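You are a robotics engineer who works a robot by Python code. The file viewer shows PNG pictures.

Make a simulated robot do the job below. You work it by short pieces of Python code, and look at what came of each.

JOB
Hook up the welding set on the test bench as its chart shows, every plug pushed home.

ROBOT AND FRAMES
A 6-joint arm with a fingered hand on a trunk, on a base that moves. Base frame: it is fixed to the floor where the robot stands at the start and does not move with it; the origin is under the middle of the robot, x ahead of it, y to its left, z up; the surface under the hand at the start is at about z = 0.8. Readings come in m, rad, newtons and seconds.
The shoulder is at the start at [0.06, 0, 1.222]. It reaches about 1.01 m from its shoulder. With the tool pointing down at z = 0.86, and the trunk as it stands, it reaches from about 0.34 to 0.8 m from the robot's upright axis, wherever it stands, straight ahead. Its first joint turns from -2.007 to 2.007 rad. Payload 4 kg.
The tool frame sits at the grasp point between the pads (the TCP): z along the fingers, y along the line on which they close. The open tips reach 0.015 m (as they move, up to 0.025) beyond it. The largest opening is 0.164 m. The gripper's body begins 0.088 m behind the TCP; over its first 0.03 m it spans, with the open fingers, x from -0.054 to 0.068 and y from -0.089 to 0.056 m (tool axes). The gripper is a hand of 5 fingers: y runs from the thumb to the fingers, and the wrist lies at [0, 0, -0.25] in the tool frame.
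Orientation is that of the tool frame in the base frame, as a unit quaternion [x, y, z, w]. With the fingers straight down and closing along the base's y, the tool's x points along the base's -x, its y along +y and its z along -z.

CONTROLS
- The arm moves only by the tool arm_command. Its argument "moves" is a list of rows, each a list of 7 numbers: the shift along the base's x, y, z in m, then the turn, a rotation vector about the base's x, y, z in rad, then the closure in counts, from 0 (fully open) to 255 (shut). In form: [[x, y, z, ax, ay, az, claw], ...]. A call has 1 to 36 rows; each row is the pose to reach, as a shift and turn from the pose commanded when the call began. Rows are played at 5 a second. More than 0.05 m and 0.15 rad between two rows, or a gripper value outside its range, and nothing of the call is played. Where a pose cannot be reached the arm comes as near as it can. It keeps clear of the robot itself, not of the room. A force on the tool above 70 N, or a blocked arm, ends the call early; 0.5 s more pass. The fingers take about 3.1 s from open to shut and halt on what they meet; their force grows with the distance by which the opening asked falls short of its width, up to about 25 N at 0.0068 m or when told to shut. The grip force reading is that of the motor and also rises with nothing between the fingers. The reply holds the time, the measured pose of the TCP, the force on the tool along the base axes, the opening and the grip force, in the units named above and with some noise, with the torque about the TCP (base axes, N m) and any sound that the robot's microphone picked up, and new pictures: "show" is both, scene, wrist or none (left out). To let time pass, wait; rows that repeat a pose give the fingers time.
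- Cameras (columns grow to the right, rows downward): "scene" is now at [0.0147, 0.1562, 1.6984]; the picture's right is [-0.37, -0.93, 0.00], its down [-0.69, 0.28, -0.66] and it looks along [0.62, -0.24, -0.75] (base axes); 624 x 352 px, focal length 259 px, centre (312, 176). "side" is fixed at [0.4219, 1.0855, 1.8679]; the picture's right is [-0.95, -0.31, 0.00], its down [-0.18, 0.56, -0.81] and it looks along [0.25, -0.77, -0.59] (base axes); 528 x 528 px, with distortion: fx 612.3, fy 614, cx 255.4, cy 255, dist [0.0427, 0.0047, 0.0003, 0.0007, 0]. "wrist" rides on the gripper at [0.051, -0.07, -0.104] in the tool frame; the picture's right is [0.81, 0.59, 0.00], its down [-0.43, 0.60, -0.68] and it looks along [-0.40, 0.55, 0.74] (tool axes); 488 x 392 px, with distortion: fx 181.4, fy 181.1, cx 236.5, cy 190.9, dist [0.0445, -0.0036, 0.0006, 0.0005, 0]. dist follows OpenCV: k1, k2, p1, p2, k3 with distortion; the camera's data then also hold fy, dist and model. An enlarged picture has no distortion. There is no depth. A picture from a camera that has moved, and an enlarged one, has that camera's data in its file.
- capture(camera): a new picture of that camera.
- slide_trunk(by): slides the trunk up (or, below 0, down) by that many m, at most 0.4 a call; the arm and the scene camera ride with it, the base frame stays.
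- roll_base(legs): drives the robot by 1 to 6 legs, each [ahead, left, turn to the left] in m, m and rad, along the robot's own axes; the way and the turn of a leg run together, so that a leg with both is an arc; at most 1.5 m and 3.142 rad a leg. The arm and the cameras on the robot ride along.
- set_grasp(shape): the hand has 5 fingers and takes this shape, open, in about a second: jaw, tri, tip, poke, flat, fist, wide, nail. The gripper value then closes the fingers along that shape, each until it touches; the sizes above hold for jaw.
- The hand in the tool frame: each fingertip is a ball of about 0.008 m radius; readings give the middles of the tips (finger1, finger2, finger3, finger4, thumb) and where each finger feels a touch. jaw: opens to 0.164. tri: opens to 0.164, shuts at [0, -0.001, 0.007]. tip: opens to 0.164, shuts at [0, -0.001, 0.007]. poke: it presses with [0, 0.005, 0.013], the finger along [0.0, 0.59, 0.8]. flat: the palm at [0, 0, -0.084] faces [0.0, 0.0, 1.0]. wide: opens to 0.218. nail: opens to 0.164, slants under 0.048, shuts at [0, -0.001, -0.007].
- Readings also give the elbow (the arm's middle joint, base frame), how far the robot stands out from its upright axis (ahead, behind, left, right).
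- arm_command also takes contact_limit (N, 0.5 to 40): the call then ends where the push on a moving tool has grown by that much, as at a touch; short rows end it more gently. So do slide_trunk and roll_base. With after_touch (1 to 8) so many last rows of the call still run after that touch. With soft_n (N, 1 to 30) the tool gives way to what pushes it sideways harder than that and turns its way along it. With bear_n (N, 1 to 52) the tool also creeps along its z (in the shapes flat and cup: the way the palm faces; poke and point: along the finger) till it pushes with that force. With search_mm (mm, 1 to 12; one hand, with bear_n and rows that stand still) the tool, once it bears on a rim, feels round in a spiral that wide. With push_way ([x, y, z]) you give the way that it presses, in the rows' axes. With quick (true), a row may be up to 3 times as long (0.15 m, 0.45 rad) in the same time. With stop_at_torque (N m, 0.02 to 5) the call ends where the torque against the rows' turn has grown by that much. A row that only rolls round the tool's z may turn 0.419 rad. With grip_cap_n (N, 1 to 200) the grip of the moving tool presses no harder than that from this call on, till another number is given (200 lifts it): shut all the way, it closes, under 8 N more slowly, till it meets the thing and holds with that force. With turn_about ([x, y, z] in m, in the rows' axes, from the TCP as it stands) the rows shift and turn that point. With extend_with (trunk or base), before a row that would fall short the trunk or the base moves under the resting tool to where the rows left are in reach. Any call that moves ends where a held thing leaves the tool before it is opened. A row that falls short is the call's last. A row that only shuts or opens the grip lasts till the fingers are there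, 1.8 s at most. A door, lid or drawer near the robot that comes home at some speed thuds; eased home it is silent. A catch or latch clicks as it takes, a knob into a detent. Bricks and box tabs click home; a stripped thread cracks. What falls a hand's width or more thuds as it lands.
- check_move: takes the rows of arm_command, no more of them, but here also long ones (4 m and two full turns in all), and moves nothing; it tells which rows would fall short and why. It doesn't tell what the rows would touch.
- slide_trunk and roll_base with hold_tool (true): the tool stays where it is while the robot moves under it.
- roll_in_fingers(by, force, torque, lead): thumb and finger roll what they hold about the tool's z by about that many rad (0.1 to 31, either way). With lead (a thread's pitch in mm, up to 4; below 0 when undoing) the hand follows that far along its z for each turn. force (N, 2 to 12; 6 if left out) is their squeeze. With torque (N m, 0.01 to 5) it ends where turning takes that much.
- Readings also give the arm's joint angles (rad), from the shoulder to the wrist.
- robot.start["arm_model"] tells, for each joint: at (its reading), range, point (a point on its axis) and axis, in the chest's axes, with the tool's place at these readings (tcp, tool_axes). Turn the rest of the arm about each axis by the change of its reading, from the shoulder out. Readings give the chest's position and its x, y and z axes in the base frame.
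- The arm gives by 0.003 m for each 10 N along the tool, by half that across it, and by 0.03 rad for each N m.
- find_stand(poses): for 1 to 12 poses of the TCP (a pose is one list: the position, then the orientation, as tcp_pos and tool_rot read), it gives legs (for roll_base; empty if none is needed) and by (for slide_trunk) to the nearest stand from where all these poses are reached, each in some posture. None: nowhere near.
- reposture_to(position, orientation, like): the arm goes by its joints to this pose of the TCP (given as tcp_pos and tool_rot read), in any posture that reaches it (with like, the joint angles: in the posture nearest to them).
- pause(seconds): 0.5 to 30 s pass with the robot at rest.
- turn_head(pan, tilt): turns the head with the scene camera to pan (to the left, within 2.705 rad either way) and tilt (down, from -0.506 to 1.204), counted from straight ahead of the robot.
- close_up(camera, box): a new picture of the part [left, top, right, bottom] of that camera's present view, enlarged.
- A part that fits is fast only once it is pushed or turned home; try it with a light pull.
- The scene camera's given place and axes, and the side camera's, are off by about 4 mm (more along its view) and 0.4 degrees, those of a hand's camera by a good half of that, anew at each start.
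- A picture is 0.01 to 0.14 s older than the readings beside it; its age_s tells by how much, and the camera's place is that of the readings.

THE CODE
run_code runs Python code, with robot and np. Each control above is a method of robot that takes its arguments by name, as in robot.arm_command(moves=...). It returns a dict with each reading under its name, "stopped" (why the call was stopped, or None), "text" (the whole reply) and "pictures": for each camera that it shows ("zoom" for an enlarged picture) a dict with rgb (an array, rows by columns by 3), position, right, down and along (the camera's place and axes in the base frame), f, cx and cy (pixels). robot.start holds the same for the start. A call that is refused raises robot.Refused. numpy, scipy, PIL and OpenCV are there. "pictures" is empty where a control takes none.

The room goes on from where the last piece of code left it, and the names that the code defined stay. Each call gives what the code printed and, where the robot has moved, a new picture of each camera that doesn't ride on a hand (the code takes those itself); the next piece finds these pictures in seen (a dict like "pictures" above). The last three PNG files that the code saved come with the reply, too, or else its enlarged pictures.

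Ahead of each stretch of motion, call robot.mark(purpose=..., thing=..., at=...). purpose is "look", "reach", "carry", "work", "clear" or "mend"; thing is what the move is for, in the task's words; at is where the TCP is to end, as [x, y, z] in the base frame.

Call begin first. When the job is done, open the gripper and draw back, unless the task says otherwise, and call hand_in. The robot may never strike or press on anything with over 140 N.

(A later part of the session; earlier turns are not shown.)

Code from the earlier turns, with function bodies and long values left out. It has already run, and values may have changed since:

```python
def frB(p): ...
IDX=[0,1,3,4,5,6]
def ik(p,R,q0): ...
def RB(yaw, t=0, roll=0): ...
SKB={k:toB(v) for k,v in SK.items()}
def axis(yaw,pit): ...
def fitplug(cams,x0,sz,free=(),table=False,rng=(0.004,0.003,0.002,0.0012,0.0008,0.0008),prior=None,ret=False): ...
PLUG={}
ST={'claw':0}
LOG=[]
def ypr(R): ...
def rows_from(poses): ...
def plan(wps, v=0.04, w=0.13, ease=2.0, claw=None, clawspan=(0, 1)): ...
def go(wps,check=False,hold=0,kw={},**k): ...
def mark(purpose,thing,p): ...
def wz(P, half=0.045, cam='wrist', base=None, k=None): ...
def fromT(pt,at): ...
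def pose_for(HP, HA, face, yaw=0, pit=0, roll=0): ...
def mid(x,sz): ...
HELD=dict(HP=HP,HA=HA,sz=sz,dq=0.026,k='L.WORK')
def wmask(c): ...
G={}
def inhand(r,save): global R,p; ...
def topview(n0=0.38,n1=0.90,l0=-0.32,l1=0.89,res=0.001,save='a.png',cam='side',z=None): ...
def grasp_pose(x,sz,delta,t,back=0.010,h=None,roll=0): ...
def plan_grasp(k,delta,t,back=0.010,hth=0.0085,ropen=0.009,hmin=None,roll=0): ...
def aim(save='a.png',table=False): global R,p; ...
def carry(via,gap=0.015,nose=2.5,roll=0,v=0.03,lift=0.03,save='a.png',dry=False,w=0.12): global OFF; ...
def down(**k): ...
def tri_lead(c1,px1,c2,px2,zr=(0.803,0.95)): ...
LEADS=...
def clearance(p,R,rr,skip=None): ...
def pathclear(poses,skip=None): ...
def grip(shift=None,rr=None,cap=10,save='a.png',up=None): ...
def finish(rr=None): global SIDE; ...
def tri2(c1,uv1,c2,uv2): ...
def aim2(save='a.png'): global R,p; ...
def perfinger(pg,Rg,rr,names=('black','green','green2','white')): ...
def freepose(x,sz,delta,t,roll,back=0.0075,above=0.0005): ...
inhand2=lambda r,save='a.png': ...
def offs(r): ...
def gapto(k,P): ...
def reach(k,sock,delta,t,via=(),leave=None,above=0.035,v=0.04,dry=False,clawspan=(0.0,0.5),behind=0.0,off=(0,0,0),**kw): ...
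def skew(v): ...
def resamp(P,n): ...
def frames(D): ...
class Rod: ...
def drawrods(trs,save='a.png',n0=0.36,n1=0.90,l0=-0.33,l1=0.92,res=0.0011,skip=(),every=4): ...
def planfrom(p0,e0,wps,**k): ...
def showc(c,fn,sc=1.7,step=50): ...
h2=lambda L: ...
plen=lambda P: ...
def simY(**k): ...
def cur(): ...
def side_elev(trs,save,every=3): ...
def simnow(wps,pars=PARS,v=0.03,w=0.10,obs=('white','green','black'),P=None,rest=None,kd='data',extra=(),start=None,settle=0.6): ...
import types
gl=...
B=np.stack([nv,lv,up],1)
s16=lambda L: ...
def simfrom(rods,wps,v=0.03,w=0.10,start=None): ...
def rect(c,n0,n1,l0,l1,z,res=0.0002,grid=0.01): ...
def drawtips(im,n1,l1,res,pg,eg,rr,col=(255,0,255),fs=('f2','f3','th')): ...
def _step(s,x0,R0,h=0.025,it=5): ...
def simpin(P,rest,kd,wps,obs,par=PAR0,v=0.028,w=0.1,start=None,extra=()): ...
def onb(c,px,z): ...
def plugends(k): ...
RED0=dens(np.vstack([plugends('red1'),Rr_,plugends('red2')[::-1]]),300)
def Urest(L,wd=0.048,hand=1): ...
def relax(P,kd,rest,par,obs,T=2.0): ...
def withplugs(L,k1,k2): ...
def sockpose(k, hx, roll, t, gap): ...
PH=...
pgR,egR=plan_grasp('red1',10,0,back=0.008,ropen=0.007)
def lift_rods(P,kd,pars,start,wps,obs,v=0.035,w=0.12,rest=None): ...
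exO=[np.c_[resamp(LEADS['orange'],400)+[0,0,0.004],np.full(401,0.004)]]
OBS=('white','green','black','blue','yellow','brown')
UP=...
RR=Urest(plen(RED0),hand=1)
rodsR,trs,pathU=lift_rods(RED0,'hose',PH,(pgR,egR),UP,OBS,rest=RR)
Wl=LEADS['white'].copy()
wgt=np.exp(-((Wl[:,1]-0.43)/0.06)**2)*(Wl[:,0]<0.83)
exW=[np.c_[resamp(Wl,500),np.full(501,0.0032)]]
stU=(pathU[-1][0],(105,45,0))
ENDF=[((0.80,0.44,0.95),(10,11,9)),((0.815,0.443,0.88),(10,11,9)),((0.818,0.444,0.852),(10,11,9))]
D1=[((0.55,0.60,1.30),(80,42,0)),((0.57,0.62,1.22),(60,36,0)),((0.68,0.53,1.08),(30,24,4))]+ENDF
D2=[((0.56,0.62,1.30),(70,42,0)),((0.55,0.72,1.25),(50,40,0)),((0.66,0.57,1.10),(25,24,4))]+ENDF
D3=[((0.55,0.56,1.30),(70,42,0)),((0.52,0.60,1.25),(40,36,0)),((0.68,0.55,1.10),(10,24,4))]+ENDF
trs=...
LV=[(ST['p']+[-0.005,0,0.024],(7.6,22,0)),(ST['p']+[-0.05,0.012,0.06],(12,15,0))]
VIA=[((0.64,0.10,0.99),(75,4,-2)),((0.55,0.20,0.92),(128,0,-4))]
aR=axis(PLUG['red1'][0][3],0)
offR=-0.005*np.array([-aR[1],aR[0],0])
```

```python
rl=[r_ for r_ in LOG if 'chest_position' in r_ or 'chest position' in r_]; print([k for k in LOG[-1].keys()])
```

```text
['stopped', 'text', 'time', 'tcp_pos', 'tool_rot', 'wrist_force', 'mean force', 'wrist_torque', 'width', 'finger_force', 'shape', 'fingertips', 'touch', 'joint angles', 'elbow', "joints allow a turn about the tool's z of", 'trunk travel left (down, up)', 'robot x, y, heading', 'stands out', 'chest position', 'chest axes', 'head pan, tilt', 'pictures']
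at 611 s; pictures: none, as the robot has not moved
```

```python
def toChest(p,R,dz=0):
    r=LOG[-1]; C=np.array(r['chest axes']).T; return C.T@(frB(p)-np.array(r['chest position'])-[0,0,dz]),C.T@(B@R)
def qpath(poses,q0=None,dz=0):
    q=np.array(LOG[-1]['joint angles']) if q0 is None else q0; out=[]
    for p_,R_,*_ in poses:
        q,e=ik(*toChest(p_,R_,dz),q); out.append(np.r_[q[IDX],e])
    return np.array(out)
print(qpath([(ST['p'],ST['R'])]).round(3))
for k,dl in(('red1',10),('orange1',11)):
  for t,roll in((0,0),(0,-4),(0,4),(3,0),(-3,0)):
    pg,eg,_=grasp_pose(*PLUG[k],dl,t,back=0.008,h=0.0085,roll=roll)
    for dz in(0,-0.08,0.1):
        q=qpath([(pg+[0,0,h],RB(*eg)) for h in(0.15,0.1,0.06,0.03,0.015,0)],q0=np.array([0.2,0.5,0,2,0,0.6,-2.5 if k=='red1' else -1.8]),dz=dz); print(k,t,roll,dz,q[3].round(2),q[-1].round(2))
```

```text
[[ 0.577  0.897  1.411  0.46   0.584 -1.067  0.   ]]
red1 0 0 0 [ 0.22  0.6   2.4  -0.01  0.14 -2.57  0.  ] [ 0.22  0.7   2.37 -0.01  0.07 -2.56  0.  ]
red1 0 0 -0.08 [ 0.22  0.33  2.46 -0.    0.35 -2.57  0.  ] [ 0.22  0.43  2.45 -0.    0.26 -2.57  0.  ]
red1 0 0 0.1 [ 0.22  0.93  2.26  0.02 -0.05 -2.59  0.  ] [ 0.22  1.02  2.2   0.01 -0.08 -2.58  0.  ]
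red1 0 -4 0 [ 0.25  0.59  2.42  0.4   0.11 -3.    0.01] [ 0.24  0.69  2.37  0.41  0.07 -3.    0.01]
red1 0 -4 -0.08 [ 0.26  0.32  2.49  0.2   0.3  -2.81  0.  ] [ 0.26  0.42  2.47  0.28  0.22 -2.89  0.  ]
red1 0 -4 0.1 [ 0.26  0.93  2.28 -0.52 -0.12 -2.1   0.  ] [ 0.26  1.02  2.22 -0.4  -0.16 -2.22  0.  ]
red1 0 4 0 [ 0.17  0.61  2.37 -0.29  0.21 -2.25  0.  ] [ 0.17  0.71  2.34 -0.41  0.15 -2.12  0.  ]
red1 0 4 -0.08 [ 0.17  0.35  2.43 -0.15  0.4  -2.39  0.  ] [ 0.17  0.44  2.42 -0.18  0.32 -2.35  0.  ]
red1 0 4 0.1 [ 0.17  0.93  2.23 -1.28  0.06 -1.24  0.  ] [ 0.17  1.02  2.18 -1.91  0.06 -0.62  0.  ]
red1 3 0 0 [ 0.24  0.61  2.37  0.13  0.21 -2.72  0.  ] [ 0.24  0.71  2.33  0.19  0.14 -2.78  0.  ]
red1 3 0 -0.08 [ 0.24  0.35  2.43  0.07  0.41 -2.66  0.  ] [ 0.24  0.45  2.41  0.08  0.33 -2.67  0.  ]
red1 3 0 0.1 [ 0.23  0.93  2.22  0.42  0.04 -3.    0.  ] [ 0.22  1.02  2.16  0.42  0.02 -3.    0.01]
red1 -3 0 0 [ 0.19  0.59  2.43 -0.38  0.08 -2.17  0.  ] [ 0.19  0.69  2.4  -1.29  0.03 -1.26  0.  ]
red1 -3 0 -0.08 [ 0.19  0.31  2.5  -0.1   0.29 -2.45  0.  ] [ 0.19  0.41  2.48 -0.15  0.21 -2.41  0.  ]
red1 -3 0 0.1 [ 0.19  0.92  2.29 -2.86  0.12  0.32  0.  ] [ 0.18  1.02  2.23 -2.86  0.15  0.33  0.  ]
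orange1 0 0 0 [-0.79  0.59  2.44 -0.02  0.12 -1.59  0.  ] [-0.79  0.69  2.4  -0.04  0.05 -1.57  0.  ]
orange1 0 0 -0.08 [-0.79  0.31  2.5  -0.01  0.33 -1.6   0.  ] [-0.79  0.42  2.48 -0.01  0.25 -1.6   0.  ]
orange1 0 0 0.1 [-0.79  0.93  2.29  0.02 -0.08 -1.63  0.  ] [-0.79  1.02  2.23  0.02 -0.11 -1.62  0.  ]
orange1 0 -4 0 [-0.79  0.58  2.48  0.07  0.01 -1.68  0.  ] [-0.79  0.69  2.45 -0.01 -0.06 -1.6   0.  ]
orange1 0 -4 -0.08 [-0.79  0.29  2.55  0.    0.24 -1.61  0.  ] [-0.79  0.4   2.53  0.    0.14 -1.61  0.  ]
orange1 0 -4 0.1 [-0.79  0.93  2.33 -0.   -0.19 -1.6   0.  ] [-0.79  1.03  2.27 -0.   -0.23 -1.6   0.  ]
orange1 0 4 0 [-0.79  0.61  2.39 -0.02  0.22 -1.58  0.  ] [-0.79  0.71  2.35 -0.03  0.16 -1.58  0.  ]
orange1 0 4 -0.08 [-0.79  0.34  2.45 -0.01  0.42 -1.59  0.  ] [-0.79  0.44  2.43 -0.01  0.34 -1.59  0.  ]
orange1 0 4 0.1 [-0.79  0.93  2.24 -0.11  0.04 -1.49  0.  ] [-0.79  1.03  2.19  1.16 -0.   -2.76  0.  ]
orange1 3 0 0 [-0.75  0.6   2.43  0.41  0.13 -2.05  0.  ] [-0.75  0.7   2.4   0.79  0.07 -2.43  0.  ]
orange1 3 0 -0.08 [-0.75  0.32  2.49  0.15  0.34 -1.79  0.  ] [-0.75  0.42  2.48  0.2   0.25 -1.84  0.  ]
orange1 3 0 0.1 [-0.75  0.92  2.25  1.36  0.05 -3.    0.01] [-0.76  1.02  2.18  1.36  0.04 -3.    0.02]
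orange1 -3 0 0 [-0.84  0.59  2.44 -0.43  0.13 -1.13  0.  ] [-0.83  0.69  2.4  -0.82  0.07 -0.74  0.  ]
orange1 -3 0 -0.08 [-0.84  0.31  2.5  -0.16  0.34 -1.41  0.  ] [-0.84  0.41  2.48 -0.22  0.25 -1.35  0.  ]
orange1 -3 0 0.1 [-0.83  0.92  2.29 -2.51  0.09  0.95  0.  ] [-0.83  1.02  2.23 -2.69  0.13  1.14  0.  ]
at 611 s; pictures: none, as the robot has not moved
```

```python
VIA=[((0.64,0.10,0.99),(80,3,0)),((0.55,0.20,0.92),(136,0,0))]
pg,eg=plan_grasp('red1',18,0,back=0.009,ropen=0.006)
for q in([-0.113,-0.037,-0.011],[-0.096,-0.031,0.001]):
    P=pg+offR+RB(*eg)@np.array(q); print(P.round(3),{k:round((np.linalg.norm(LEADS[k]-P,axis=1).min()-0.011)*1000) for k in('orange','white','black','green')})
r=reach('red1','F.HOT',18,0,via=VIA,leave=LV,back=0.009,ropen=0.006,off=offR)
```

```text
grasp [0.5344 0.2175 0.8173] [143.   0.   0.] h 8.5 rc 27.3 thumb at -17.1
[0.636 0.288 0.828] {'orange': 24, 'white': 28, 'black': 34, 'green': 17}
[0.621 0.278 0.816] {'orange': 5, 'white': 29, 'black': 36, 'green': 38}
grasp [0.5344 0.2175 0.8173] [143.   0.   0.] h 8.5 rc 27.3 thumb at -17.1
23 {'table': (34, 20), 'green': (26, 20), 'red': (24, 20)} at grasp {'table': (-1, 0), 'white': (28, 0), 'black': (34, 0), 'green': (21, 0), 'orange': (20, 0), 'red': (-8, 0)}
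t 616.8 p [0.5364 0.2212 0.8511] ytr [143.    0.1   0.3] F [-0.4  0.2  0.7] w 0.0515 g 0.1 | joints allow a turn about the tool's z of: [5.76, -0.349]
[[0.0194, 0.0269, 0.0065], [-0.0206, 0.0279, 0.0068]]
Traceback (most recent call last):
  File "code251", line 5, in <module>
    r=reach('red1','F.HOT',18,0,via=VIA,leave=LV,back=0.009,ropen=0.006,off=offR)
  File "code208", line 10, in reach
    mark('reach',G['thing'],pg); r=go(wps,v=v,claw=clawfor(G['ro']),clawspan=clawspan,hold=1); print(r['fingertips'][1:3]); aim(); return r
                                                                                                                            ~~~^^
  File "code86", line 6, in aim
    x1,inf=multifit(c,x,sz,(0.004,0.003,0.002,0.0012,0.0008,0.0008),np.array([.004,.004,.002,.12,.08]))
           ~~~~~~~~^^^^^^^^^^^^^^^^^^^^^^^^^^^^^^^^^^^^^^^^^^^^^^^^^^^^^^^^^^^^^^^^^^^^^^^^^^^^^^^^^^^^
  File "code65", line 11, in multifit
    return best[1],best[2]
           ~~~~^^^
TypeError: 'NoneType' object is not subscriptable
at 617 s; pictures: scene, side, 2048_zoom.png
```

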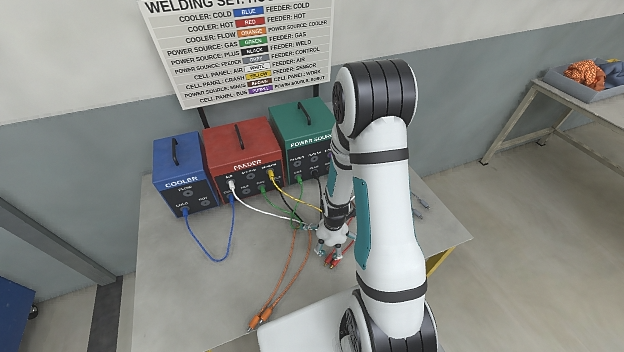

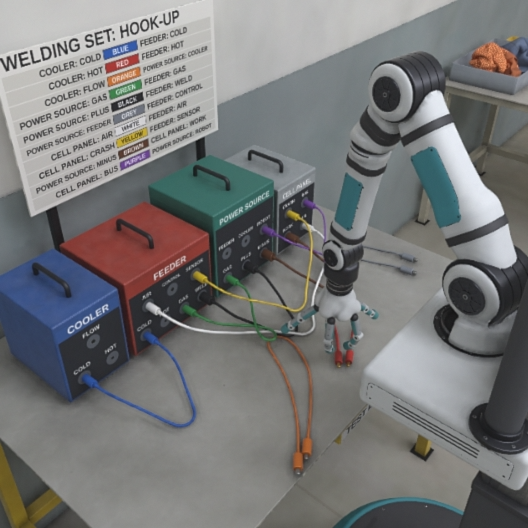

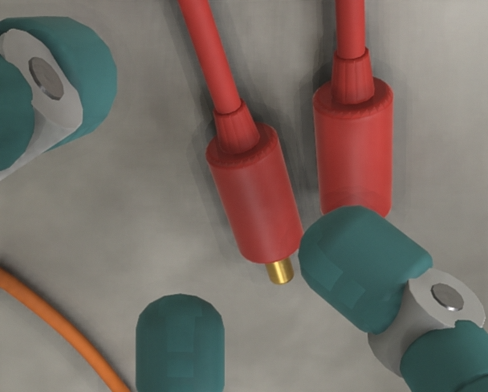

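```python
x,sz=PLUG['red1']; print(x,sz); w=robot.capture(camera='wrist')['pictures']['wrist']; c=wz(mid(x,sz),0.05,base=w); c['mask']=wmask(c)
import traceback
try: print(fitplug([c],x,sz)[0])
except Exception: traceback.print_exc()
import sys; print(traceback.format_exc())
```

```text
[0.5018 0.2521 0.8114 2.1819 0.004 ] [0.009  0.035  0.0035 0.014 ]
AttributeError: 'dict' object has no attribute 'cos'

The above exception was the direct cause of the following exception:

Traceback (most recent call last):
  File "code253", line 3, in <module>
    try: print(fitplug([c],x,sz)[0])
               ~~~~~~~^^^^^^^^^^
  File "code15", line 35, in fitplug
    hs={p:contour(c,x,sz,p,max(1.5,0.0008*ppm)) for p in('body','pin','tail')}
          ~~~~~~~^^^^^^^^^^^^^^^^^^^^^^^^^^^^^^
  File "code15", line 19, in contour
    uv=proj(c,plugpts(x,sz,part)); h=ConvexHull(uv).vertices; hv=uv[h]; seg=np.roll(hv,-1,0)-hv; ln=np.linalg.norm(seg,axis=1); cs=np.r_[0,np.cumsum(ln)]
              ~~~~~~~^^^^^^^^^^^
  File "code15", line 17, in plugpts
    pr=np.array(pr); return (x[:3]+pr[:,0,None,None]*a+pr[:,1,None,None]*(np.cos(PH)[:,None]*u+np.sin(PH)[:,None]*v)).reshape(-1,3)
                                                                          ~~~~~~^^^^
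TypeError: loop of ufunc does not support argument 0 of type dict which has no callable cos method
NoneType: None
at 617 s; pictures: 2051_zoom.png
```

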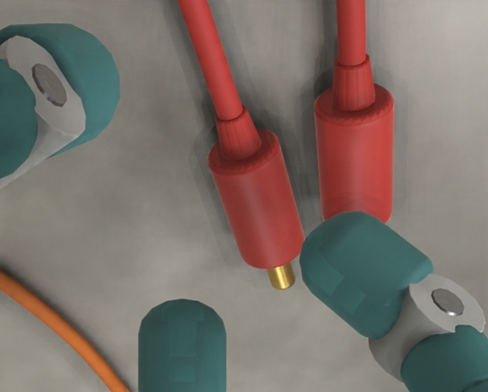

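```python
PHOSE=PH; PH=np.linspace(0,2*np.pi,48,endpoint=False)
import builtins
used=set()
for nm,fn in list(globals().items()):
    if isinstance(fn,types.FunctionType) and fn.__globals__ is globals() and nm not in('gl','f'): used|=gl(fn.__code__)
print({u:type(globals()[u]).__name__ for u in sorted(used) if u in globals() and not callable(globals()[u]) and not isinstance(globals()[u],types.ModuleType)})
aim()
```

```text
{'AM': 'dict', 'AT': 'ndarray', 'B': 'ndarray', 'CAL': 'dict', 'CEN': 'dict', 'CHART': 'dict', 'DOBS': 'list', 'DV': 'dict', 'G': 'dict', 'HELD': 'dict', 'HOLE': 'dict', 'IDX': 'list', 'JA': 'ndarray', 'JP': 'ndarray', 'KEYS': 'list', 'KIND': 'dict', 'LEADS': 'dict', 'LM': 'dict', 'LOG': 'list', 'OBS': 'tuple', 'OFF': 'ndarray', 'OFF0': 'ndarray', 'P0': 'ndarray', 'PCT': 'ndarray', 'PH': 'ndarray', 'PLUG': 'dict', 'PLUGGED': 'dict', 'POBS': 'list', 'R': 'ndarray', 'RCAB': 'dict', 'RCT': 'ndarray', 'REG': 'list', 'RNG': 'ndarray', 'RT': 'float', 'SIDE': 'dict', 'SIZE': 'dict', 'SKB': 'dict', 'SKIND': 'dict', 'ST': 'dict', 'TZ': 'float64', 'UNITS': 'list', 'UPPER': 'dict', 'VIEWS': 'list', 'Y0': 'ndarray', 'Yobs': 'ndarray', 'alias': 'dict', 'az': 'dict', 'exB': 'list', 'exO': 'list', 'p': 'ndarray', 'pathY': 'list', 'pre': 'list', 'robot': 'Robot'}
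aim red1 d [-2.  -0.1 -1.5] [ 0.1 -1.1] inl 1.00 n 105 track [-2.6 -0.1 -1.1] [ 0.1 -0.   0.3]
at 617 s; pictures: a.png
```

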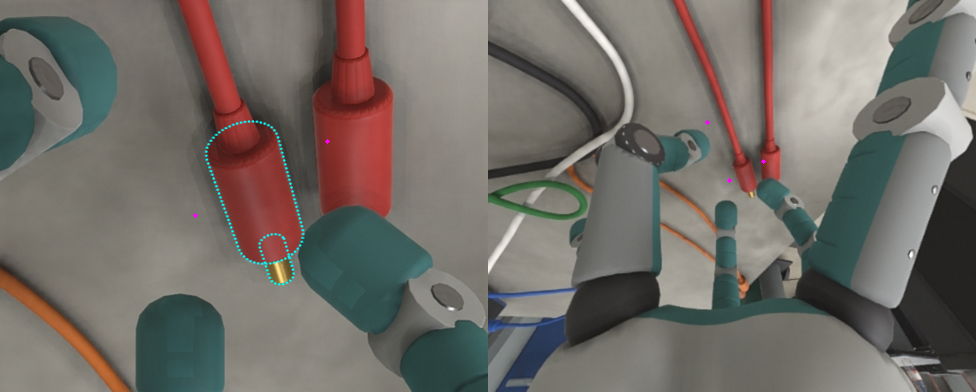

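```python
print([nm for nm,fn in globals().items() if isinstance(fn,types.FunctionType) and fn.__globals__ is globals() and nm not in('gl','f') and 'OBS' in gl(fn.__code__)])
r=down(dz=-0.001,side=-0.0058); print(r['stopped'],r['joint angles'])
```

```text
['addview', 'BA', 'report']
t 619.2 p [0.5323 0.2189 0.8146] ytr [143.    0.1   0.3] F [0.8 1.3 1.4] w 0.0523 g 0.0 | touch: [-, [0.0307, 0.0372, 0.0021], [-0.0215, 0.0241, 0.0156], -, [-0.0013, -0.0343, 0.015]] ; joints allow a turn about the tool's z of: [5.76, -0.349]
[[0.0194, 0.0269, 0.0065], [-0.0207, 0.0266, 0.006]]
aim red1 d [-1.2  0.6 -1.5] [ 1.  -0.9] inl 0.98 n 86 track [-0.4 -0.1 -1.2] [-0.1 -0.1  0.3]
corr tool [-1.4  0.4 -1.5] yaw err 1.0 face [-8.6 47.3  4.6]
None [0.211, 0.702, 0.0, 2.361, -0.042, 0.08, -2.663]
at 619 s; pictures: scene, side, a.png
```

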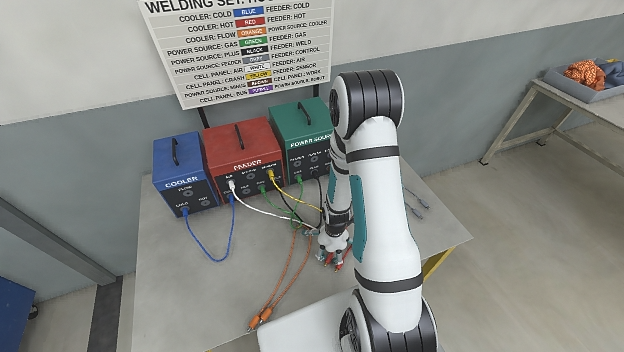

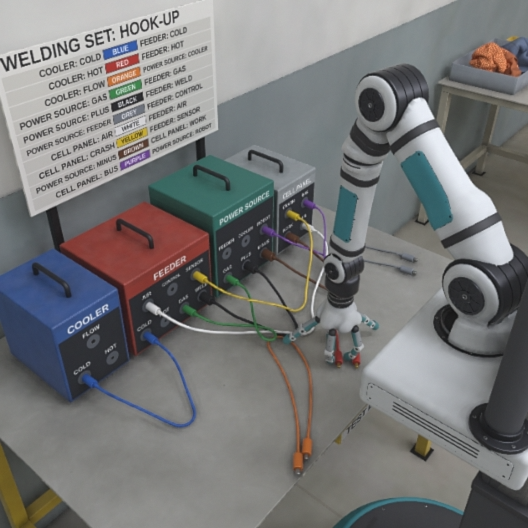

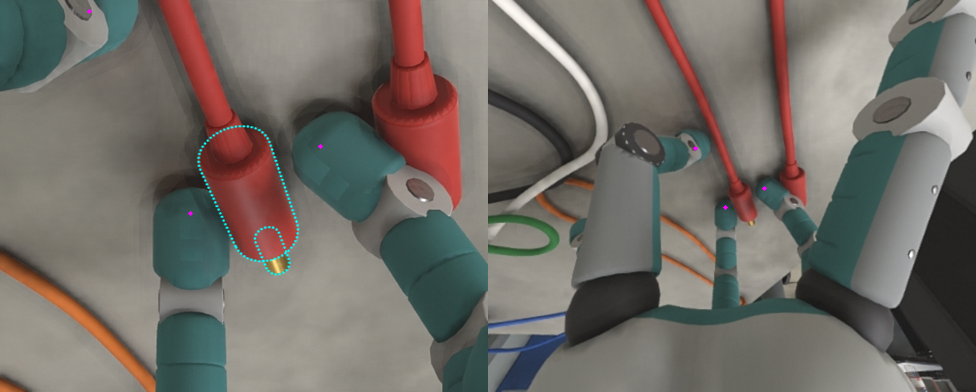

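```python
r=grip(cap=11,rr=0.022); print(offs(r))
SIDE=robot.capture(camera='side')['pictures']['side']; topview(0.36,0.72,0.0,0.62,0.0007,save='b.png')
```

```text
619.9 g 10.9 w 0.0363 gap 31.2 [[113.0, -36.1, -11.2], [15.8, 20.9, 6.7], [-15.4, 20.0, 5.5], [-0.6, -25.0, 6.0]] [0, 1, 1, 0, 0] [ 0.7 -0.3  0.6]
   620.8 g 11.2 w 0.0316 gap 31.3 [[95.7, -31.1, 1.6], [15.8, 15.6, 6.2], [-15.3, 13.4, 3.2], [-0.7, -14.3, 2.6]] [0, 1, 1, 0, 0] [ 0.1  0.1 -0.7]
cap 13
   621.5 g 0.0 w 0.0282 gap 32.4 [[105.7, -34.1, -4.4], [15.9, 17.8, 7.4], [-16.5, 17.2, 7.3], [0.0, -23.3, 6.5]] [0, 1, 1, 0, 0] [ 0.5 -0.2  1. ]
   622.5 g 0.0 w 0.0279 gap 29.6 [[109.2, -35.7, -8.2], [14.9, 19.9, 8.5], [-14.7, 18.4, 7.7], [-0.2, -24.6, 7.4]] [0, 1, 1, 0, 1] [ 0.7 -0.9  2.2]
   623.1 g 0.1 w 0.0299 gap 29.6 [[108.8, -35.2, -7.8], [15.0, 18.9, 7.0], [-14.6, 19.1, 7.1], [0.6, -22.1, 6.2]] [0, 1, 1, 0, 0] [ 0.3 -0.3  1.4]
   624.0 g 0.2 w 0.0283 gap 29.0 [[108.7, -35.4, -5.8], [15.0, 18.9, 7.0], [-14.0, 18.0, 7.1], [0.1, -21.8, 7.0]] [0, 1, 1, 0, 0] [-0.4 -0.4  0.4]
hand [-5.3 42.2  5.1] [-0.216  0.976  0.017] | inl 1.00 n 56 | yaw/pit [130.6  -1. ]
dq 24.3 Q [-0.1 18.5  4.7]
axis below tips -2.4 tips from rear [ 7.9 13.3]
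[1.5 0.6]
at 624 s; pictures: scene, side, a.png, b.png
```

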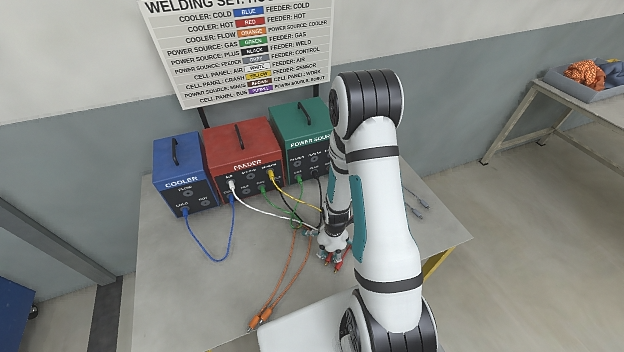

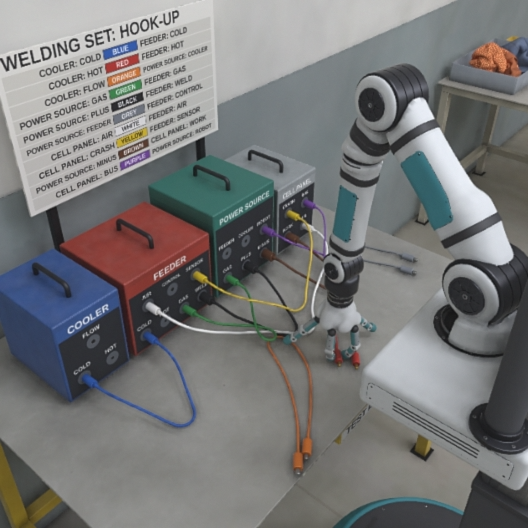

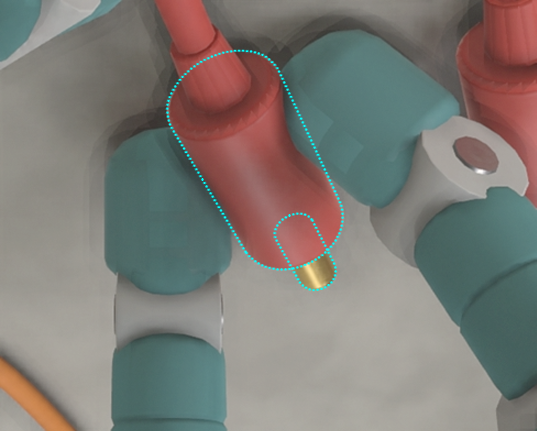

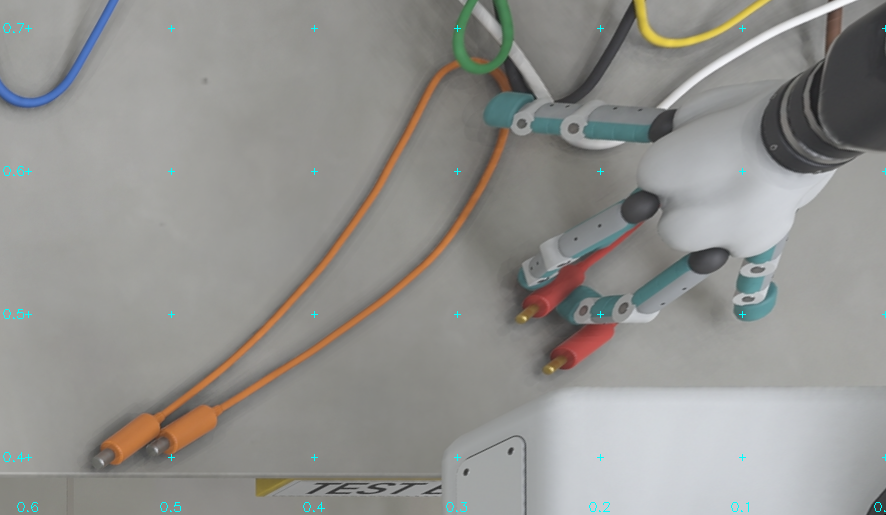

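```python
P0=ST['p'].copy(); e0=tuple(ypr(ST['R'])); print(e0,ST['yaw'])
UP=[(P0+[0.003,-0.004,0.035],(142,0,0)),((0.565,0.155,0.985),(130,12,0)),((0.60,0.115,1.13),(122,32,0)),((0.61,0.19,1.285),(115,44,0)),((0.595,0.42,1.31),(100,45,0)),((0.58,0.61,1.305),(76,42,0))]
wps=[(np.array(a,float),e) for a,e in UP]; poses,_=plan(wps,v=0.033,w=0.11); print(len(poses),pathclear(poses[2:])); print(robot.check_move(moves=rows_from(poses))['text'][:400]); print(qpath(poses[::2]).round(2))
x=fromT(HELD['HP'],HELD['HA']); PR=RED0.copy(); wg=np.linspace(0,1,len(PR))[:,None]; PR+=wg**3*[-0.012,-0.004,0]
rodsR,trs,pathU=lift_rods(PR,'hose',PHOSE,(P0,e0),UP,('white','green','black','blue','yellow','brown'),v=0.033,w=0.11,rest=RR)
for i in range(0,len(pathU),2): print(i,np.round(pathU[i][0],2),*[np.round(tr[i,-1],3) for tr in trs])
```

```text
(np.float64(143.10142348201782), np.float64(-0.0), np.float64(0.0)) 143.10142348201782
31 {}
would fall short: row 11, 12, 13, 14, 15, 16, 17, 18, 19, 20, 21, 22, 23, 24, 25, 26, 27 (row 11: joint 5 at its end (1 is at the shoulder); short by 0.008 m and 0.017 rad; another posture of the arm reaches the last pose; with extend_with the robot looks for a place from which the rows are in reach)
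fingertips at the last pose, as now bent (base frame): [[0.661, 0.388, 1.285], [0.765, 0.373, 1.31
[[ 0.21  0.67  2.37  0.01  0.1  -2.71  0.  ]
 [ 0.25  0.5   2.39  0.03  0.26 -2.72  0.  ]
 [ 0.34  0.39  2.3   0.09  0.55 -2.77  0.  ]
 [ 0.43  0.35  2.16  0.13  0.85 -2.79  0.  ]
 [ 0.5   0.37  1.96  0.17  1.16 -2.79  0.  ]
 [ 0.55  0.39  1.8   0.23  1.41 -2.78  0.01]
 [ 0.55  0.28  1.85  0.3   1.41 -2.73  0.06]
 [ 0.52  0.17  1.9   0.38  1.41 -2.65  0.1 ]
 [ 0.45  0.07  1.94  0.48  1.41 -2.52  0.13]
 [ 0.35 -0.    1.99  0.58  1.41 -2.37  0.11]
 [ 0.24 -0.06  2.02  0.66  1.41 -2.22  0.08]
 [ 0.13 -0.1   2.02  0.73  1.41 -2.07  0.05]
 [ 0.02 -0.11  2.01  0.78  1.41 -1.91  0.01]
 [-0.14 -0.16  2.04  0.81  1.25 -1.69  0.  ]
 [-0.34 -0.2   2.08  0.78  1.01 -1.41  0.  ]
 [-0.46 -0.2   2.08  0.72  0.88 -1.23  0.  ]]
0 [0.53 0.22 0.82] [0.474 0.23  0.811] [0.474 0.23  0.811] [0.474 0.23  0.811]
2 [0.54 0.22 0.85] [0.474 0.23  0.811] [0.474 0.23  0.812] [0.473 0.23  0.812]
4 [0.55 0.19 0.91] [0.472 0.229 0.811] [0.472 0.228 0.812] [0.471 0.228 0.811]
6 [0.56 0.16 0.96] [0.469 0.226 0.811] [0.469 0.226 0.811] [0.469 0.226 0.811]
8 [0.57 0.14 1.02] [0.467 0.226 0.81 ] [0.467 0.226 0.81 ] [0.468 0.226 0.809]
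10 [0.59 0.12 1.08] [0.465 0.226 0.808] [0.465 0.225 0.809] [0.471 0.219 0.809]
12 [0.6  0.12 1.15] [0.468 0.221 0.809] [0.478 0.205 0.81 ] [0.493 0.184 0.811]
14 [0.61 0.13 1.21] [0.488 0.195 0.812] [0.505 0.167 0.814] [0.521 0.146 0.814]
16 [0.61 0.17 1.27] [0.537 0.153 0.816] [0.559 0.129 0.818] [0.579 0.114 0.828]
18 [0.61 0.22 1.29] [0.615 0.155 0.83 ] [0.598 0.164 0.842] [0.579 0.173 0.857]
20 [0.61 0.29 1.3 ] [0.591 0.258 0.836] [0.558 0.262 0.851] [0.549 0.262 0.868]
22 [0.6  0.35 1.31] [0.558 0.329 0.842] [0.554 0.32  0.856] [0.555 0.317 0.87 ]
24 [0.6  0.42 1.31] [0.573 0.376 0.844] [0.559 0.379 0.857] [0.547 0.383 0.872]
26 [0.59 0.48 1.31] [0.566 0.452 0.843] [0.542 0.456 0.857] [0.535 0.458 0.873]
28 [0.59 0.55 1.31] [0.548 0.524 0.842] [0.535 0.525 0.856] [0.531 0.527 0.871]
30 [0.58 0.6  1.31] [0.545 0.586 0.839] [0.531 0.593 0.853] [0.523 0.598 0.869]
at 624 s; pictures: scene, side
```

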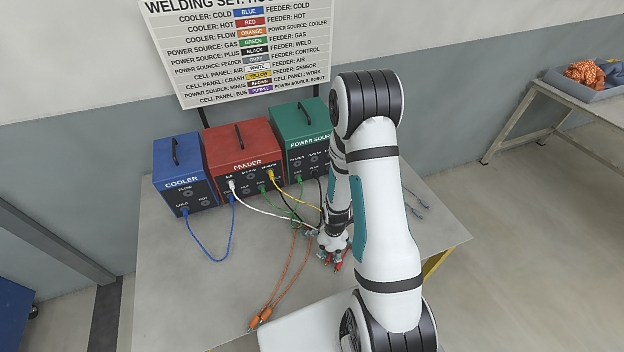

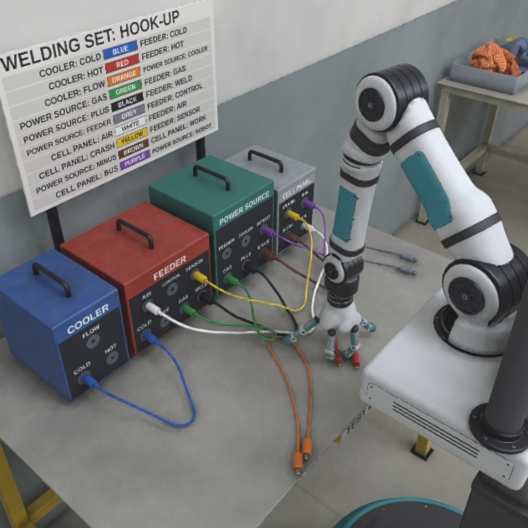

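```python
UP=[(P0+[0.003,-0.004,0.035],(141,0,0)),((0.565,0.155,0.985),(118,10,0)),((0.605,0.115,1.13),(85,22,0)),((0.625,0.17,1.285),(62,33,0)),((0.615,0.42,1.315),(70,36,0)),((0.595,0.61,1.31),(66,38,0))]
wps=[(np.array(a,float),e) for a,e in UP]; poses,_=plan(wps,v=0.035,w=0.13); print(len(poses),pathclear(poses[2:])); print(robot.check_move(moves=rows_from(poses))['text'][:400]); print(qpath(poses[::2]).round(2))
rodsR,trs,pathU=lift_rods(PR,'hose',PHOSE,(P0,e0),UP,('white','green','black','blue','yellow','brown'),v=0.035,w=0.13,rest=RR)
for i in range(0,len(pathU),2): print(i,np.round(pathU[i][0],2),*[np.round(tr[i,-1],3) for tr in trs],np.round(trs[0][i,13],2))
drawrods(trs,'a.png',skip=('red',),every=2)
```

```text
30 {}
every row is in reach
fingertips at the last pose, as now bent (base frame): [[0.682, 0.399, 1.292], [0.783, 0.367, 1.315], [0.803, 0.346, 1.314], [0.832, 0.239, 1.294], [0.77, 0.334, 1.29]]
[[ 0.21  0.67  2.37  0.01  0.1  -2.71  0.  ]
 [ 0.25  0.49  2.39  0.03  0.27 -2.68  0.  ]
 [ 0.36  0.37  2.3   0.11  0.56 -2.66  0.  ]
 [ 0.46  0.3   2.18  0.18  0.82 -2.58  0.  ]
 [ 0.54  0.26  2.06  0.26  1.02 -2.44  0.  ]
 [ 0.6   0.22  1.97  0.35  1.18 -2.28  0.  ]
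 [ 0.63  0.13  1.92  0.45  1.3  -2.1   0.  ]
 [ 0.63  0.02  1.9   0.54  1.37 -1.92  0.  ]
 [ 0.55 -0.09  1.94  0.6   1.38 -1.79  0.  ]
 [ 0.41 -0.17  1.99  0.62  1.35 -1.7   0.  ]
 [ 0.24 -0.22  2.03  0.64  1.29 -1.6   0.  ]
 [ 0.06 -0.25  2.05  0.64  1.21 -1.47  0.  ]
 [-0.13 -0.26  2.07  0.63  1.09 -1.31  0.  ]
 [-0.33 -0.25  2.06  0.6   0.96 -1.13  0.  ]
 [-0.49 -0.21  2.04  0.54  0.84 -0.93  0.  ]]
0 [0.53 0.22 0.82] [0.474 0.23  0.811] [0.474 0.23  0.811] [0.474 0.23  0.811] [0.64 0.03 0.81]
2 [0.54 0.21 0.85] [0.474 0.23  0.811] [0.474 0.23  0.812] [0.473 0.23  0.812] [0.63 0.03 0.81]
4 [0.55 0.19 0.91] [0.472 0.228 0.811] [0.472 0.228 0.812] [0.471 0.227 0.811] [0.63 0.03 0.81]
6 [0.56 0.16 0.97] [0.468 0.226 0.811] [0.468 0.226 0.811] [0.47  0.227 0.81 ] [0.62 0.02 0.82]
8 [0.58 0.14 1.03] [0.467 0.227 0.809] [0.467 0.227 0.81 ] [0.469 0.228 0.809] [0.59 0.   0.86]
10 [0.6  0.12 1.09] [0.466 0.228 0.808] [0.466 0.228 0.809] [0.47  0.226 0.809] [0.58 0.01 0.9 ]
12 [0.61 0.12 1.16] [0.467 0.227 0.809] [0.472 0.221 0.811] [0.487 0.201 0.812] [0.58 0.04 0.96]
14 [0.62 0.13 1.22] [0.487 0.207 0.813] [0.509 0.182 0.814] [0.528 0.159 0.815] [0.59 0.07 1.02]
16 [0.62 0.17 1.28] [0.567 0.149 0.82 ] [0.584 0.14  0.83 ] [0.59  0.14  0.847] [0.61 0.11 1.08]
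18 [0.62 0.23 1.3 ] [0.621 0.184 0.837] [0.588 0.214 0.85 ] [0.57  0.232 0.868] [0.64 0.16 1.1 ]
20 [0.62 0.3  1.31] [0.57  0.303 0.845] [0.555 0.31  0.862] [0.556 0.308 0.878] [0.62 0.25 1.1 ]
22 [0.62 0.37 1.31] [0.569 0.356 0.849] [0.568 0.355 0.863] [0.566 0.357 0.879] [0.62 0.32 1.1 ]
24 [0.61 0.44 1.31] [0.587 0.409 0.849] [0.566 0.424 0.864] [0.557 0.432 0.881] [0.63 0.38 1.11]
26 [0.61 0.51 1.31] [0.569 0.493 0.849] [0.553 0.502 0.864] [0.55  0.505 0.88 ] [0.62 0.45 1.11]
28 [0.6  0.58 1.31] [0.558 0.562 0.847] [0.549 0.567 0.861] [0.545 0.571 0.877] [0.61 0.52 1.1 ]
30 [0.6  0.61 1.31] [0.557 0.615 0.844] [0.541 0.626 0.86 ] [0.536 0.631 0.877] [0.6  0.56 1.1 ]
at 624 s; pictures: scene, side, a.png
```

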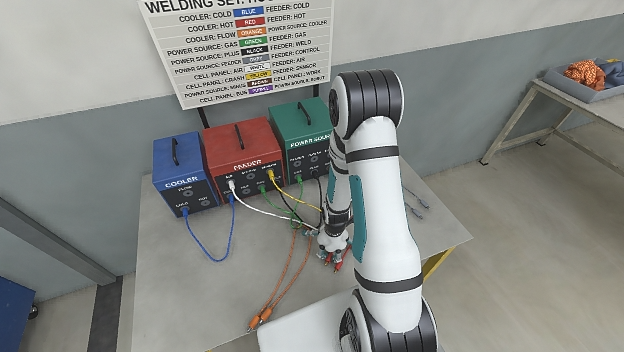

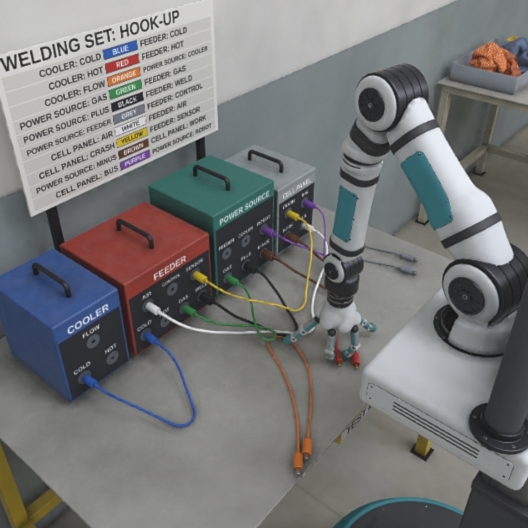

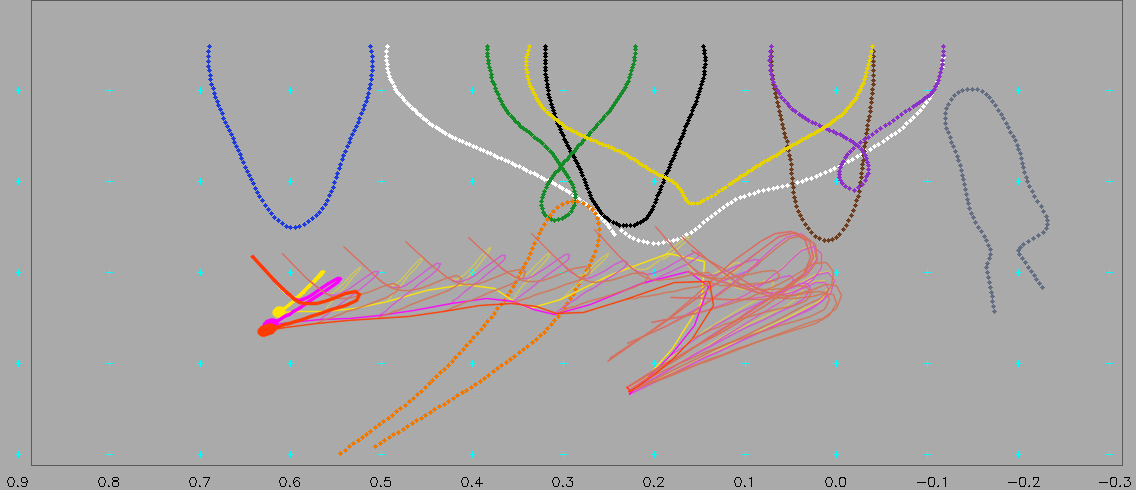

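```python
UP=[(P0+[0.003,-0.004,0.035],(141,0,0)),((0.565,0.155,0.985),(118,10,0)),((0.605,0.115,1.13),(85,22,0)),((0.625,0.17,1.295),(60,32,0)),((0.618,0.42,1.325),(70,36,0)),((0.60,0.66,1.315),(62,38,0))]
wps=[(np.array(a,float),e) for a,e in UP]
mark('carry',G['thing'],G['dest'])
r=go(wps,v=0.032,w=0.12,check=True,kw=dict(grip_cap_n=200)); print(offs(r))
SIDE=robot.capture(camera='side')['pictures']['side']
c1=wz(np.array([0.58,0.62,0.98]),0.24,'side',base=SIDE); c2=wz(np.array([0.58,0.62,0.92]),0.19,'scene')
showc(c1,'a.png',1.6); showc(c2,'b.png',1.6); inhand(r,'c.png')
```

```text
t 632.2 p [0.5965 0.6613 1.3141] ytr [62.  38.2 -0.1] F [-0.2 -0.2 -0.6] w 0.0281 g 0.1 | touch: [-, [0.009, 0.0169, 0.0065], [-0.0093, 0.0182, 0.006], -, -] ; joints allow a turn about the tool's z of: [3.665, -2.269]
[-0.6 -1.1]
hand [-4.5 42.4  5.1] [-0.161  0.987  0.016] | inl 1.00 n 51 | yaw/pit [50.5 36.6]
dq 24.9 Q [-0.5 17.9  4.7]
at 638 s; pictures: scene, side, a.png, b.png, c.png
```

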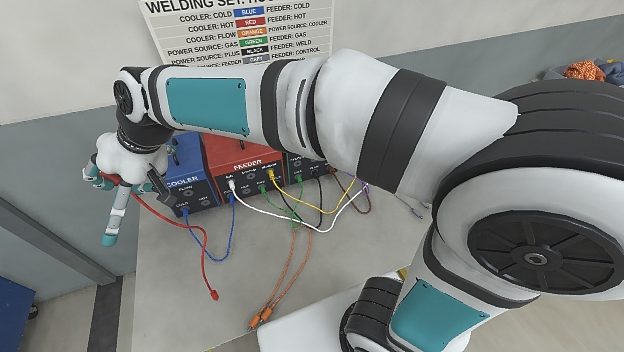

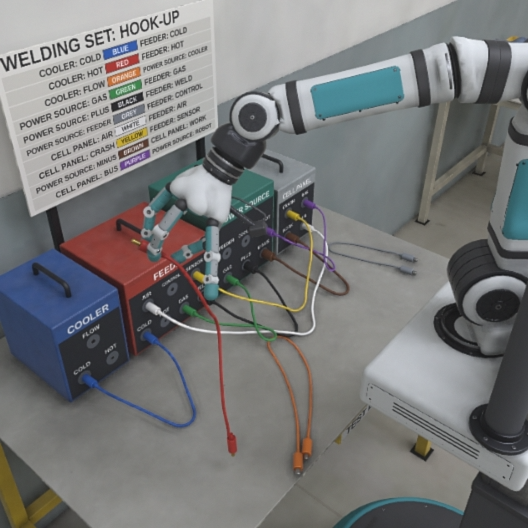

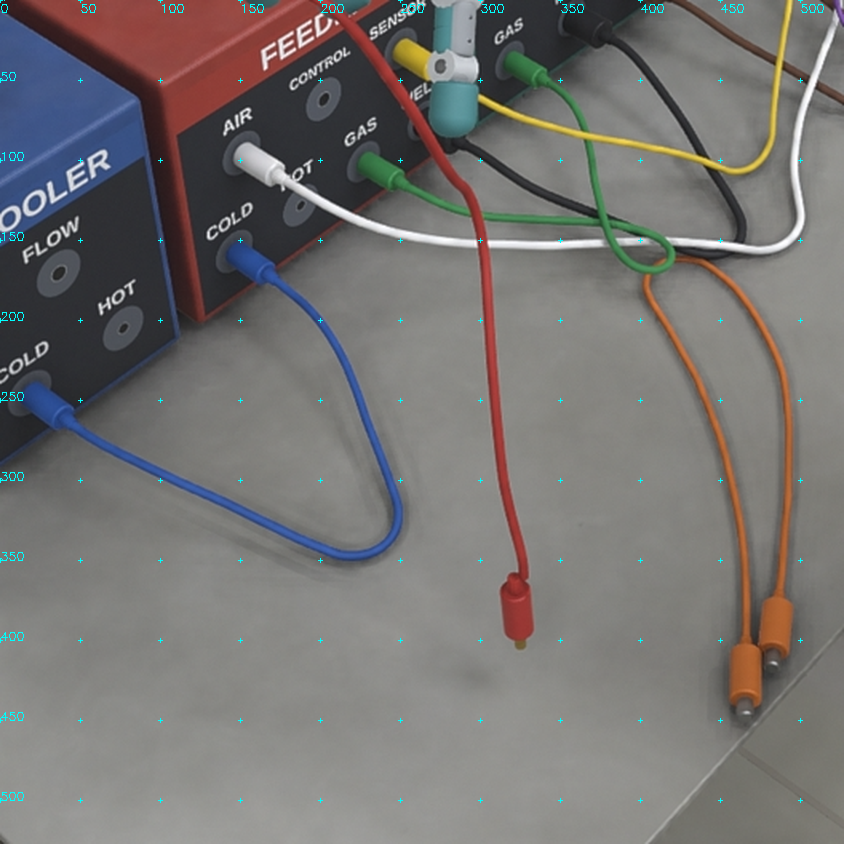

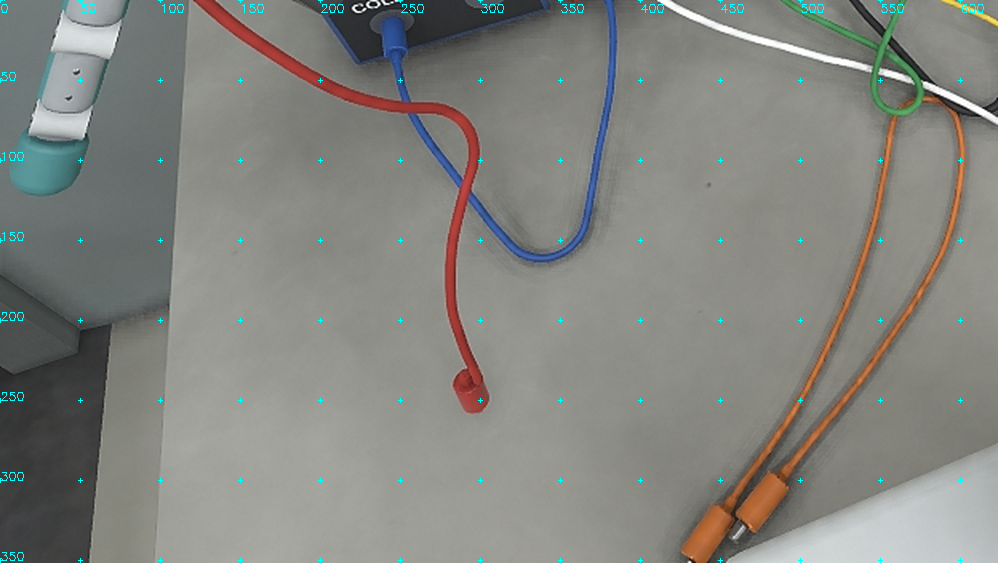

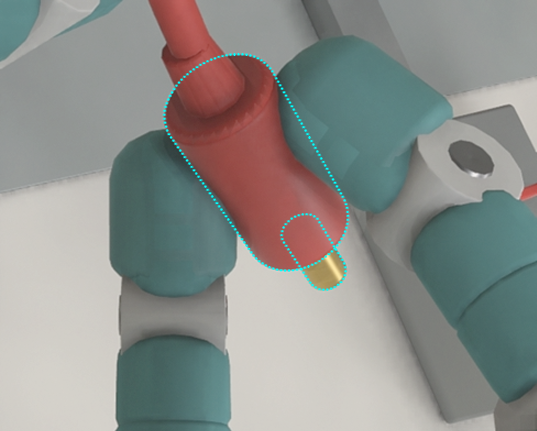

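```python
Hh=tri_lead(c1,s16([(400,85),(440,155),(470,195),(484,250),(490,370),(503,480),(523,560),(519,630)]),c2,[s16([(205,5),(320,80),(400,105),(455,113),(475,150),(460,220),(452,300),(475,375),(474,403)])],zr=(0.803,1.4)); print(np.round(Hh,3))
rodsR,trs,pathU=lift_rods(PR,'hose',PHOSE,(P0,e0),UP,('white','green','black','blue','yellow','brown'),v=0.032,w=0.12,rest=RR)
for rod in rodsR:
    tr=rod.run([pathU[-1]],None,None,ref=1,settle=2); rod.V*=0; print(np.round(tr[-4:].mean(0)[[9,11,13,15,19,23,26]],3).tolist()); rod.setobs(('green','black','blue','yellow'),exO+exW)
DN=[((0.59,0.715,1.255),(50,38,0)),((0.665,0.58,1.10),(25,24,4)),((0.785,0.445,0.975),(10,12,9)),((0.808,0.441,0.895),(9.5,11,9))]
trs,path=simfrom(rodsR,DN+[((0.815,0.444,0.852),(9.5,11,9))]); drawrods(trs,'a.png',l0=0.1,skip=('red',),every=3)
carry(DN,nose=10,gap=0.012,v=0.03,w=0.10,lift=0,roll=9,dry=True)
pp,ee=pose_for(HELD['HP'],HELD['HA'],SKB['F.HOT']-[0.026,0,0.002],yaw=0,pit=10,roll=9)
poses,_=plan([(np.array(a,float),e) for a,e in DN]+[(pp,ee)],v=0.03,w=0.1)
for p_,R_,c_ in poses[-10:]: print(p_.round(3),round(clearance(p_,R_,0.024)['plugs']*1000),perfinger(p_,R_,0.024,('white','blue','green','black','yellow')))
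```

```text
[[ 0.564  0.634  1.248  0.897]
 [ 0.56   0.614  1.192  0.305]
 [ 0.573  0.581  1.136  0.402]
 [ 0.566  0.58   1.1    0.433]
 [ 0.535  0.611  1.053  0.393]
 [ 0.516  0.624  0.991  0.589]
 [ 0.494  0.633  0.949  0.792]
 [ 0.494  0.639  0.894 23.878]]
[[0.582, 0.635, 1.171], [0.595, 0.62, 1.139], [0.603, 0.609, 1.105], [0.592, 0.62, 1.072], [0.57, 0.645, 1.006], [0.563, 0.652, 0.932], [0.56, 0.656, 0.849]]
[[0.579, 0.624, 1.174], [0.59, 0.605, 1.144], [0.595, 0.591, 1.111], [0.584, 0.604, 1.08], [0.562, 0.641, 1.019], [0.553, 0.655, 0.946], [0.547, 0.664, 0.864]]
[[0.571, 0.612, 1.179], [0.578, 0.587, 1.152], [0.577, 0.57, 1.12], [0.566, 0.586, 1.09], [0.553, 0.632, 1.033], [0.547, 0.654, 0.961], [0.543, 0.669, 0.88]]
   end [0.581 0.71  0.812] yaw 105 bight [0.6  0.5  0.81] nmin 0.55
   end [0.604 0.691 0.812] yaw 99 bight [0.61 0.48 0.81] nmin 0.53
   end [0.604 0.687 0.812] yaw 99 bight [0.61 0.47 0.81] nmin 0.53
25 end [0.8161 0.4439 0.851 ] [11.1 12.7  9. ] {'table': (25, 21), 'unit': (16, 21), 'plugs': (6, 19), 'white': (-9, 20), 'blue': (30, 21), 'black': (-3, 20), 'green': (17, 21), 'yellow': (-6, 17)}
[0.729 0.496 1.039] 114 {}
[0.745 0.477 1.025] 95 {}
[0.762 0.46  1.009] 77 {}
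[0.778 0.448 0.988] 55 {}
[0.79  0.444 0.963] 34 {}
[0.798 0.442 0.936] 17 {'f4': {'yellow': -6}}
[0.805 0.441 0.908] 10 {'f4': {'yellow': -2}, 'th': {'white': 4}}
[0.811 0.442 0.88 ] 5 {'f2': {'white': 9}, 'f4': {'black': 10, 'yellow': 11}, 'th': {'white': -5}}
[0.815 0.444 0.858] 10 {'f4': {'black': -3}, 'th': {'white': -9}}
[0.816 0.444 0.851] 12 {'f1': {'white': 10}, 'f4': {'black': 2}, 'th': {'white': -10}}
at 642 s; pictures: scene, side, a.png
```

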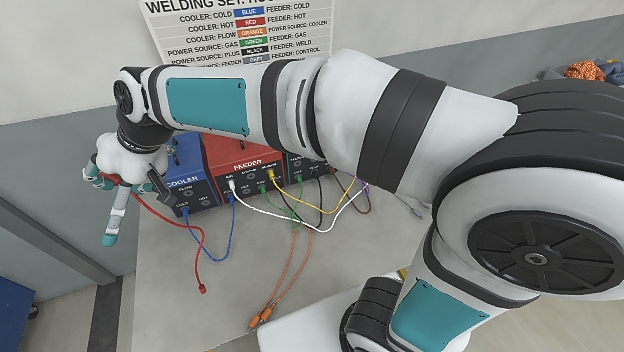

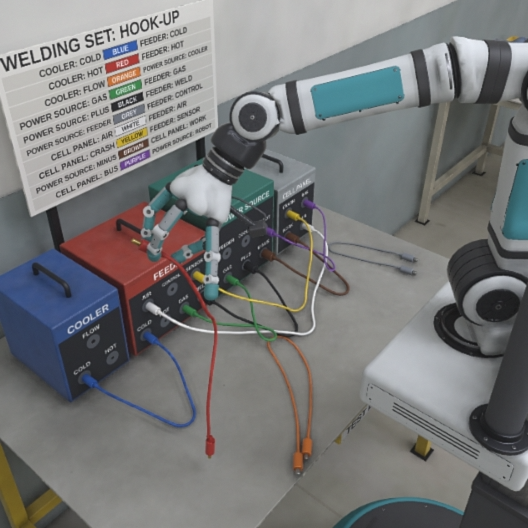

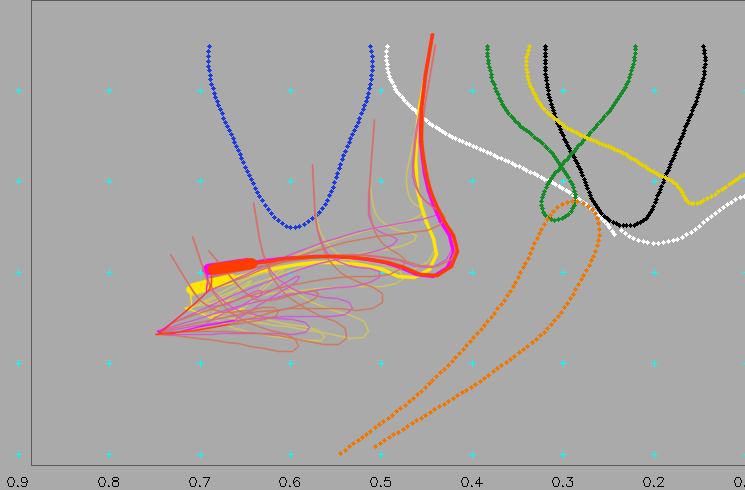

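```python
DN=[((0.59,0.715,1.255),(50,38,0)),((0.665,0.58,1.10),(22,24,4)),((0.785,0.45,0.98),(-1,12,9)),((0.805,0.444,0.90),(-1,11,9))]
poses,_=plan([(np.array(a,float),e) for a,e in DN]+[(pp,ee)],v=0.02,w=0.07)
for p_,R_,c_ in poses[-12:]: print(p_.round(3),round(ypr(R_)[0]),round(clearance(p_,R_,0.024)['plugs']*1000),perfinger(p_,R_,0.024,('white','blue','green','black','yellow')))
```

```text
[0.76  0.468 1.015] 2 80 {}
[0.772 0.458 1.002] 0 65 {}
[0.782 0.451 0.987] -1 50 {}
[0.789 0.448 0.968] -1 35 {}
[0.794 0.446 0.949] -1 24 {}
[0.799 0.445 0.93 ] -1 16 {'th': {'white': 9}}
[0.803 0.444 0.91 ] -1 13 {'th': {'white': -1}}
[0.807 0.444 0.891] 0 9 {'th': {'white': -11}}
[0.811 0.444 0.874] 3 6 {'f2': {'white': 11}, 'th': {'white': -11}}
[0.814 0.444 0.862] 7 9 {'f4': {'black': 1}, 'th': {'white': -11}}
[0.815 0.444 0.854] 10 11 {'f4': {'black': 0}, 'th': {'white': -11}}
[0.816 0.444 0.851] 11 12 {'f1': {'white': 10}, 'f4': {'black': 2}, 'th': {'white': -10}}
at 642 s; pictures: none, as the robot has not moved
```

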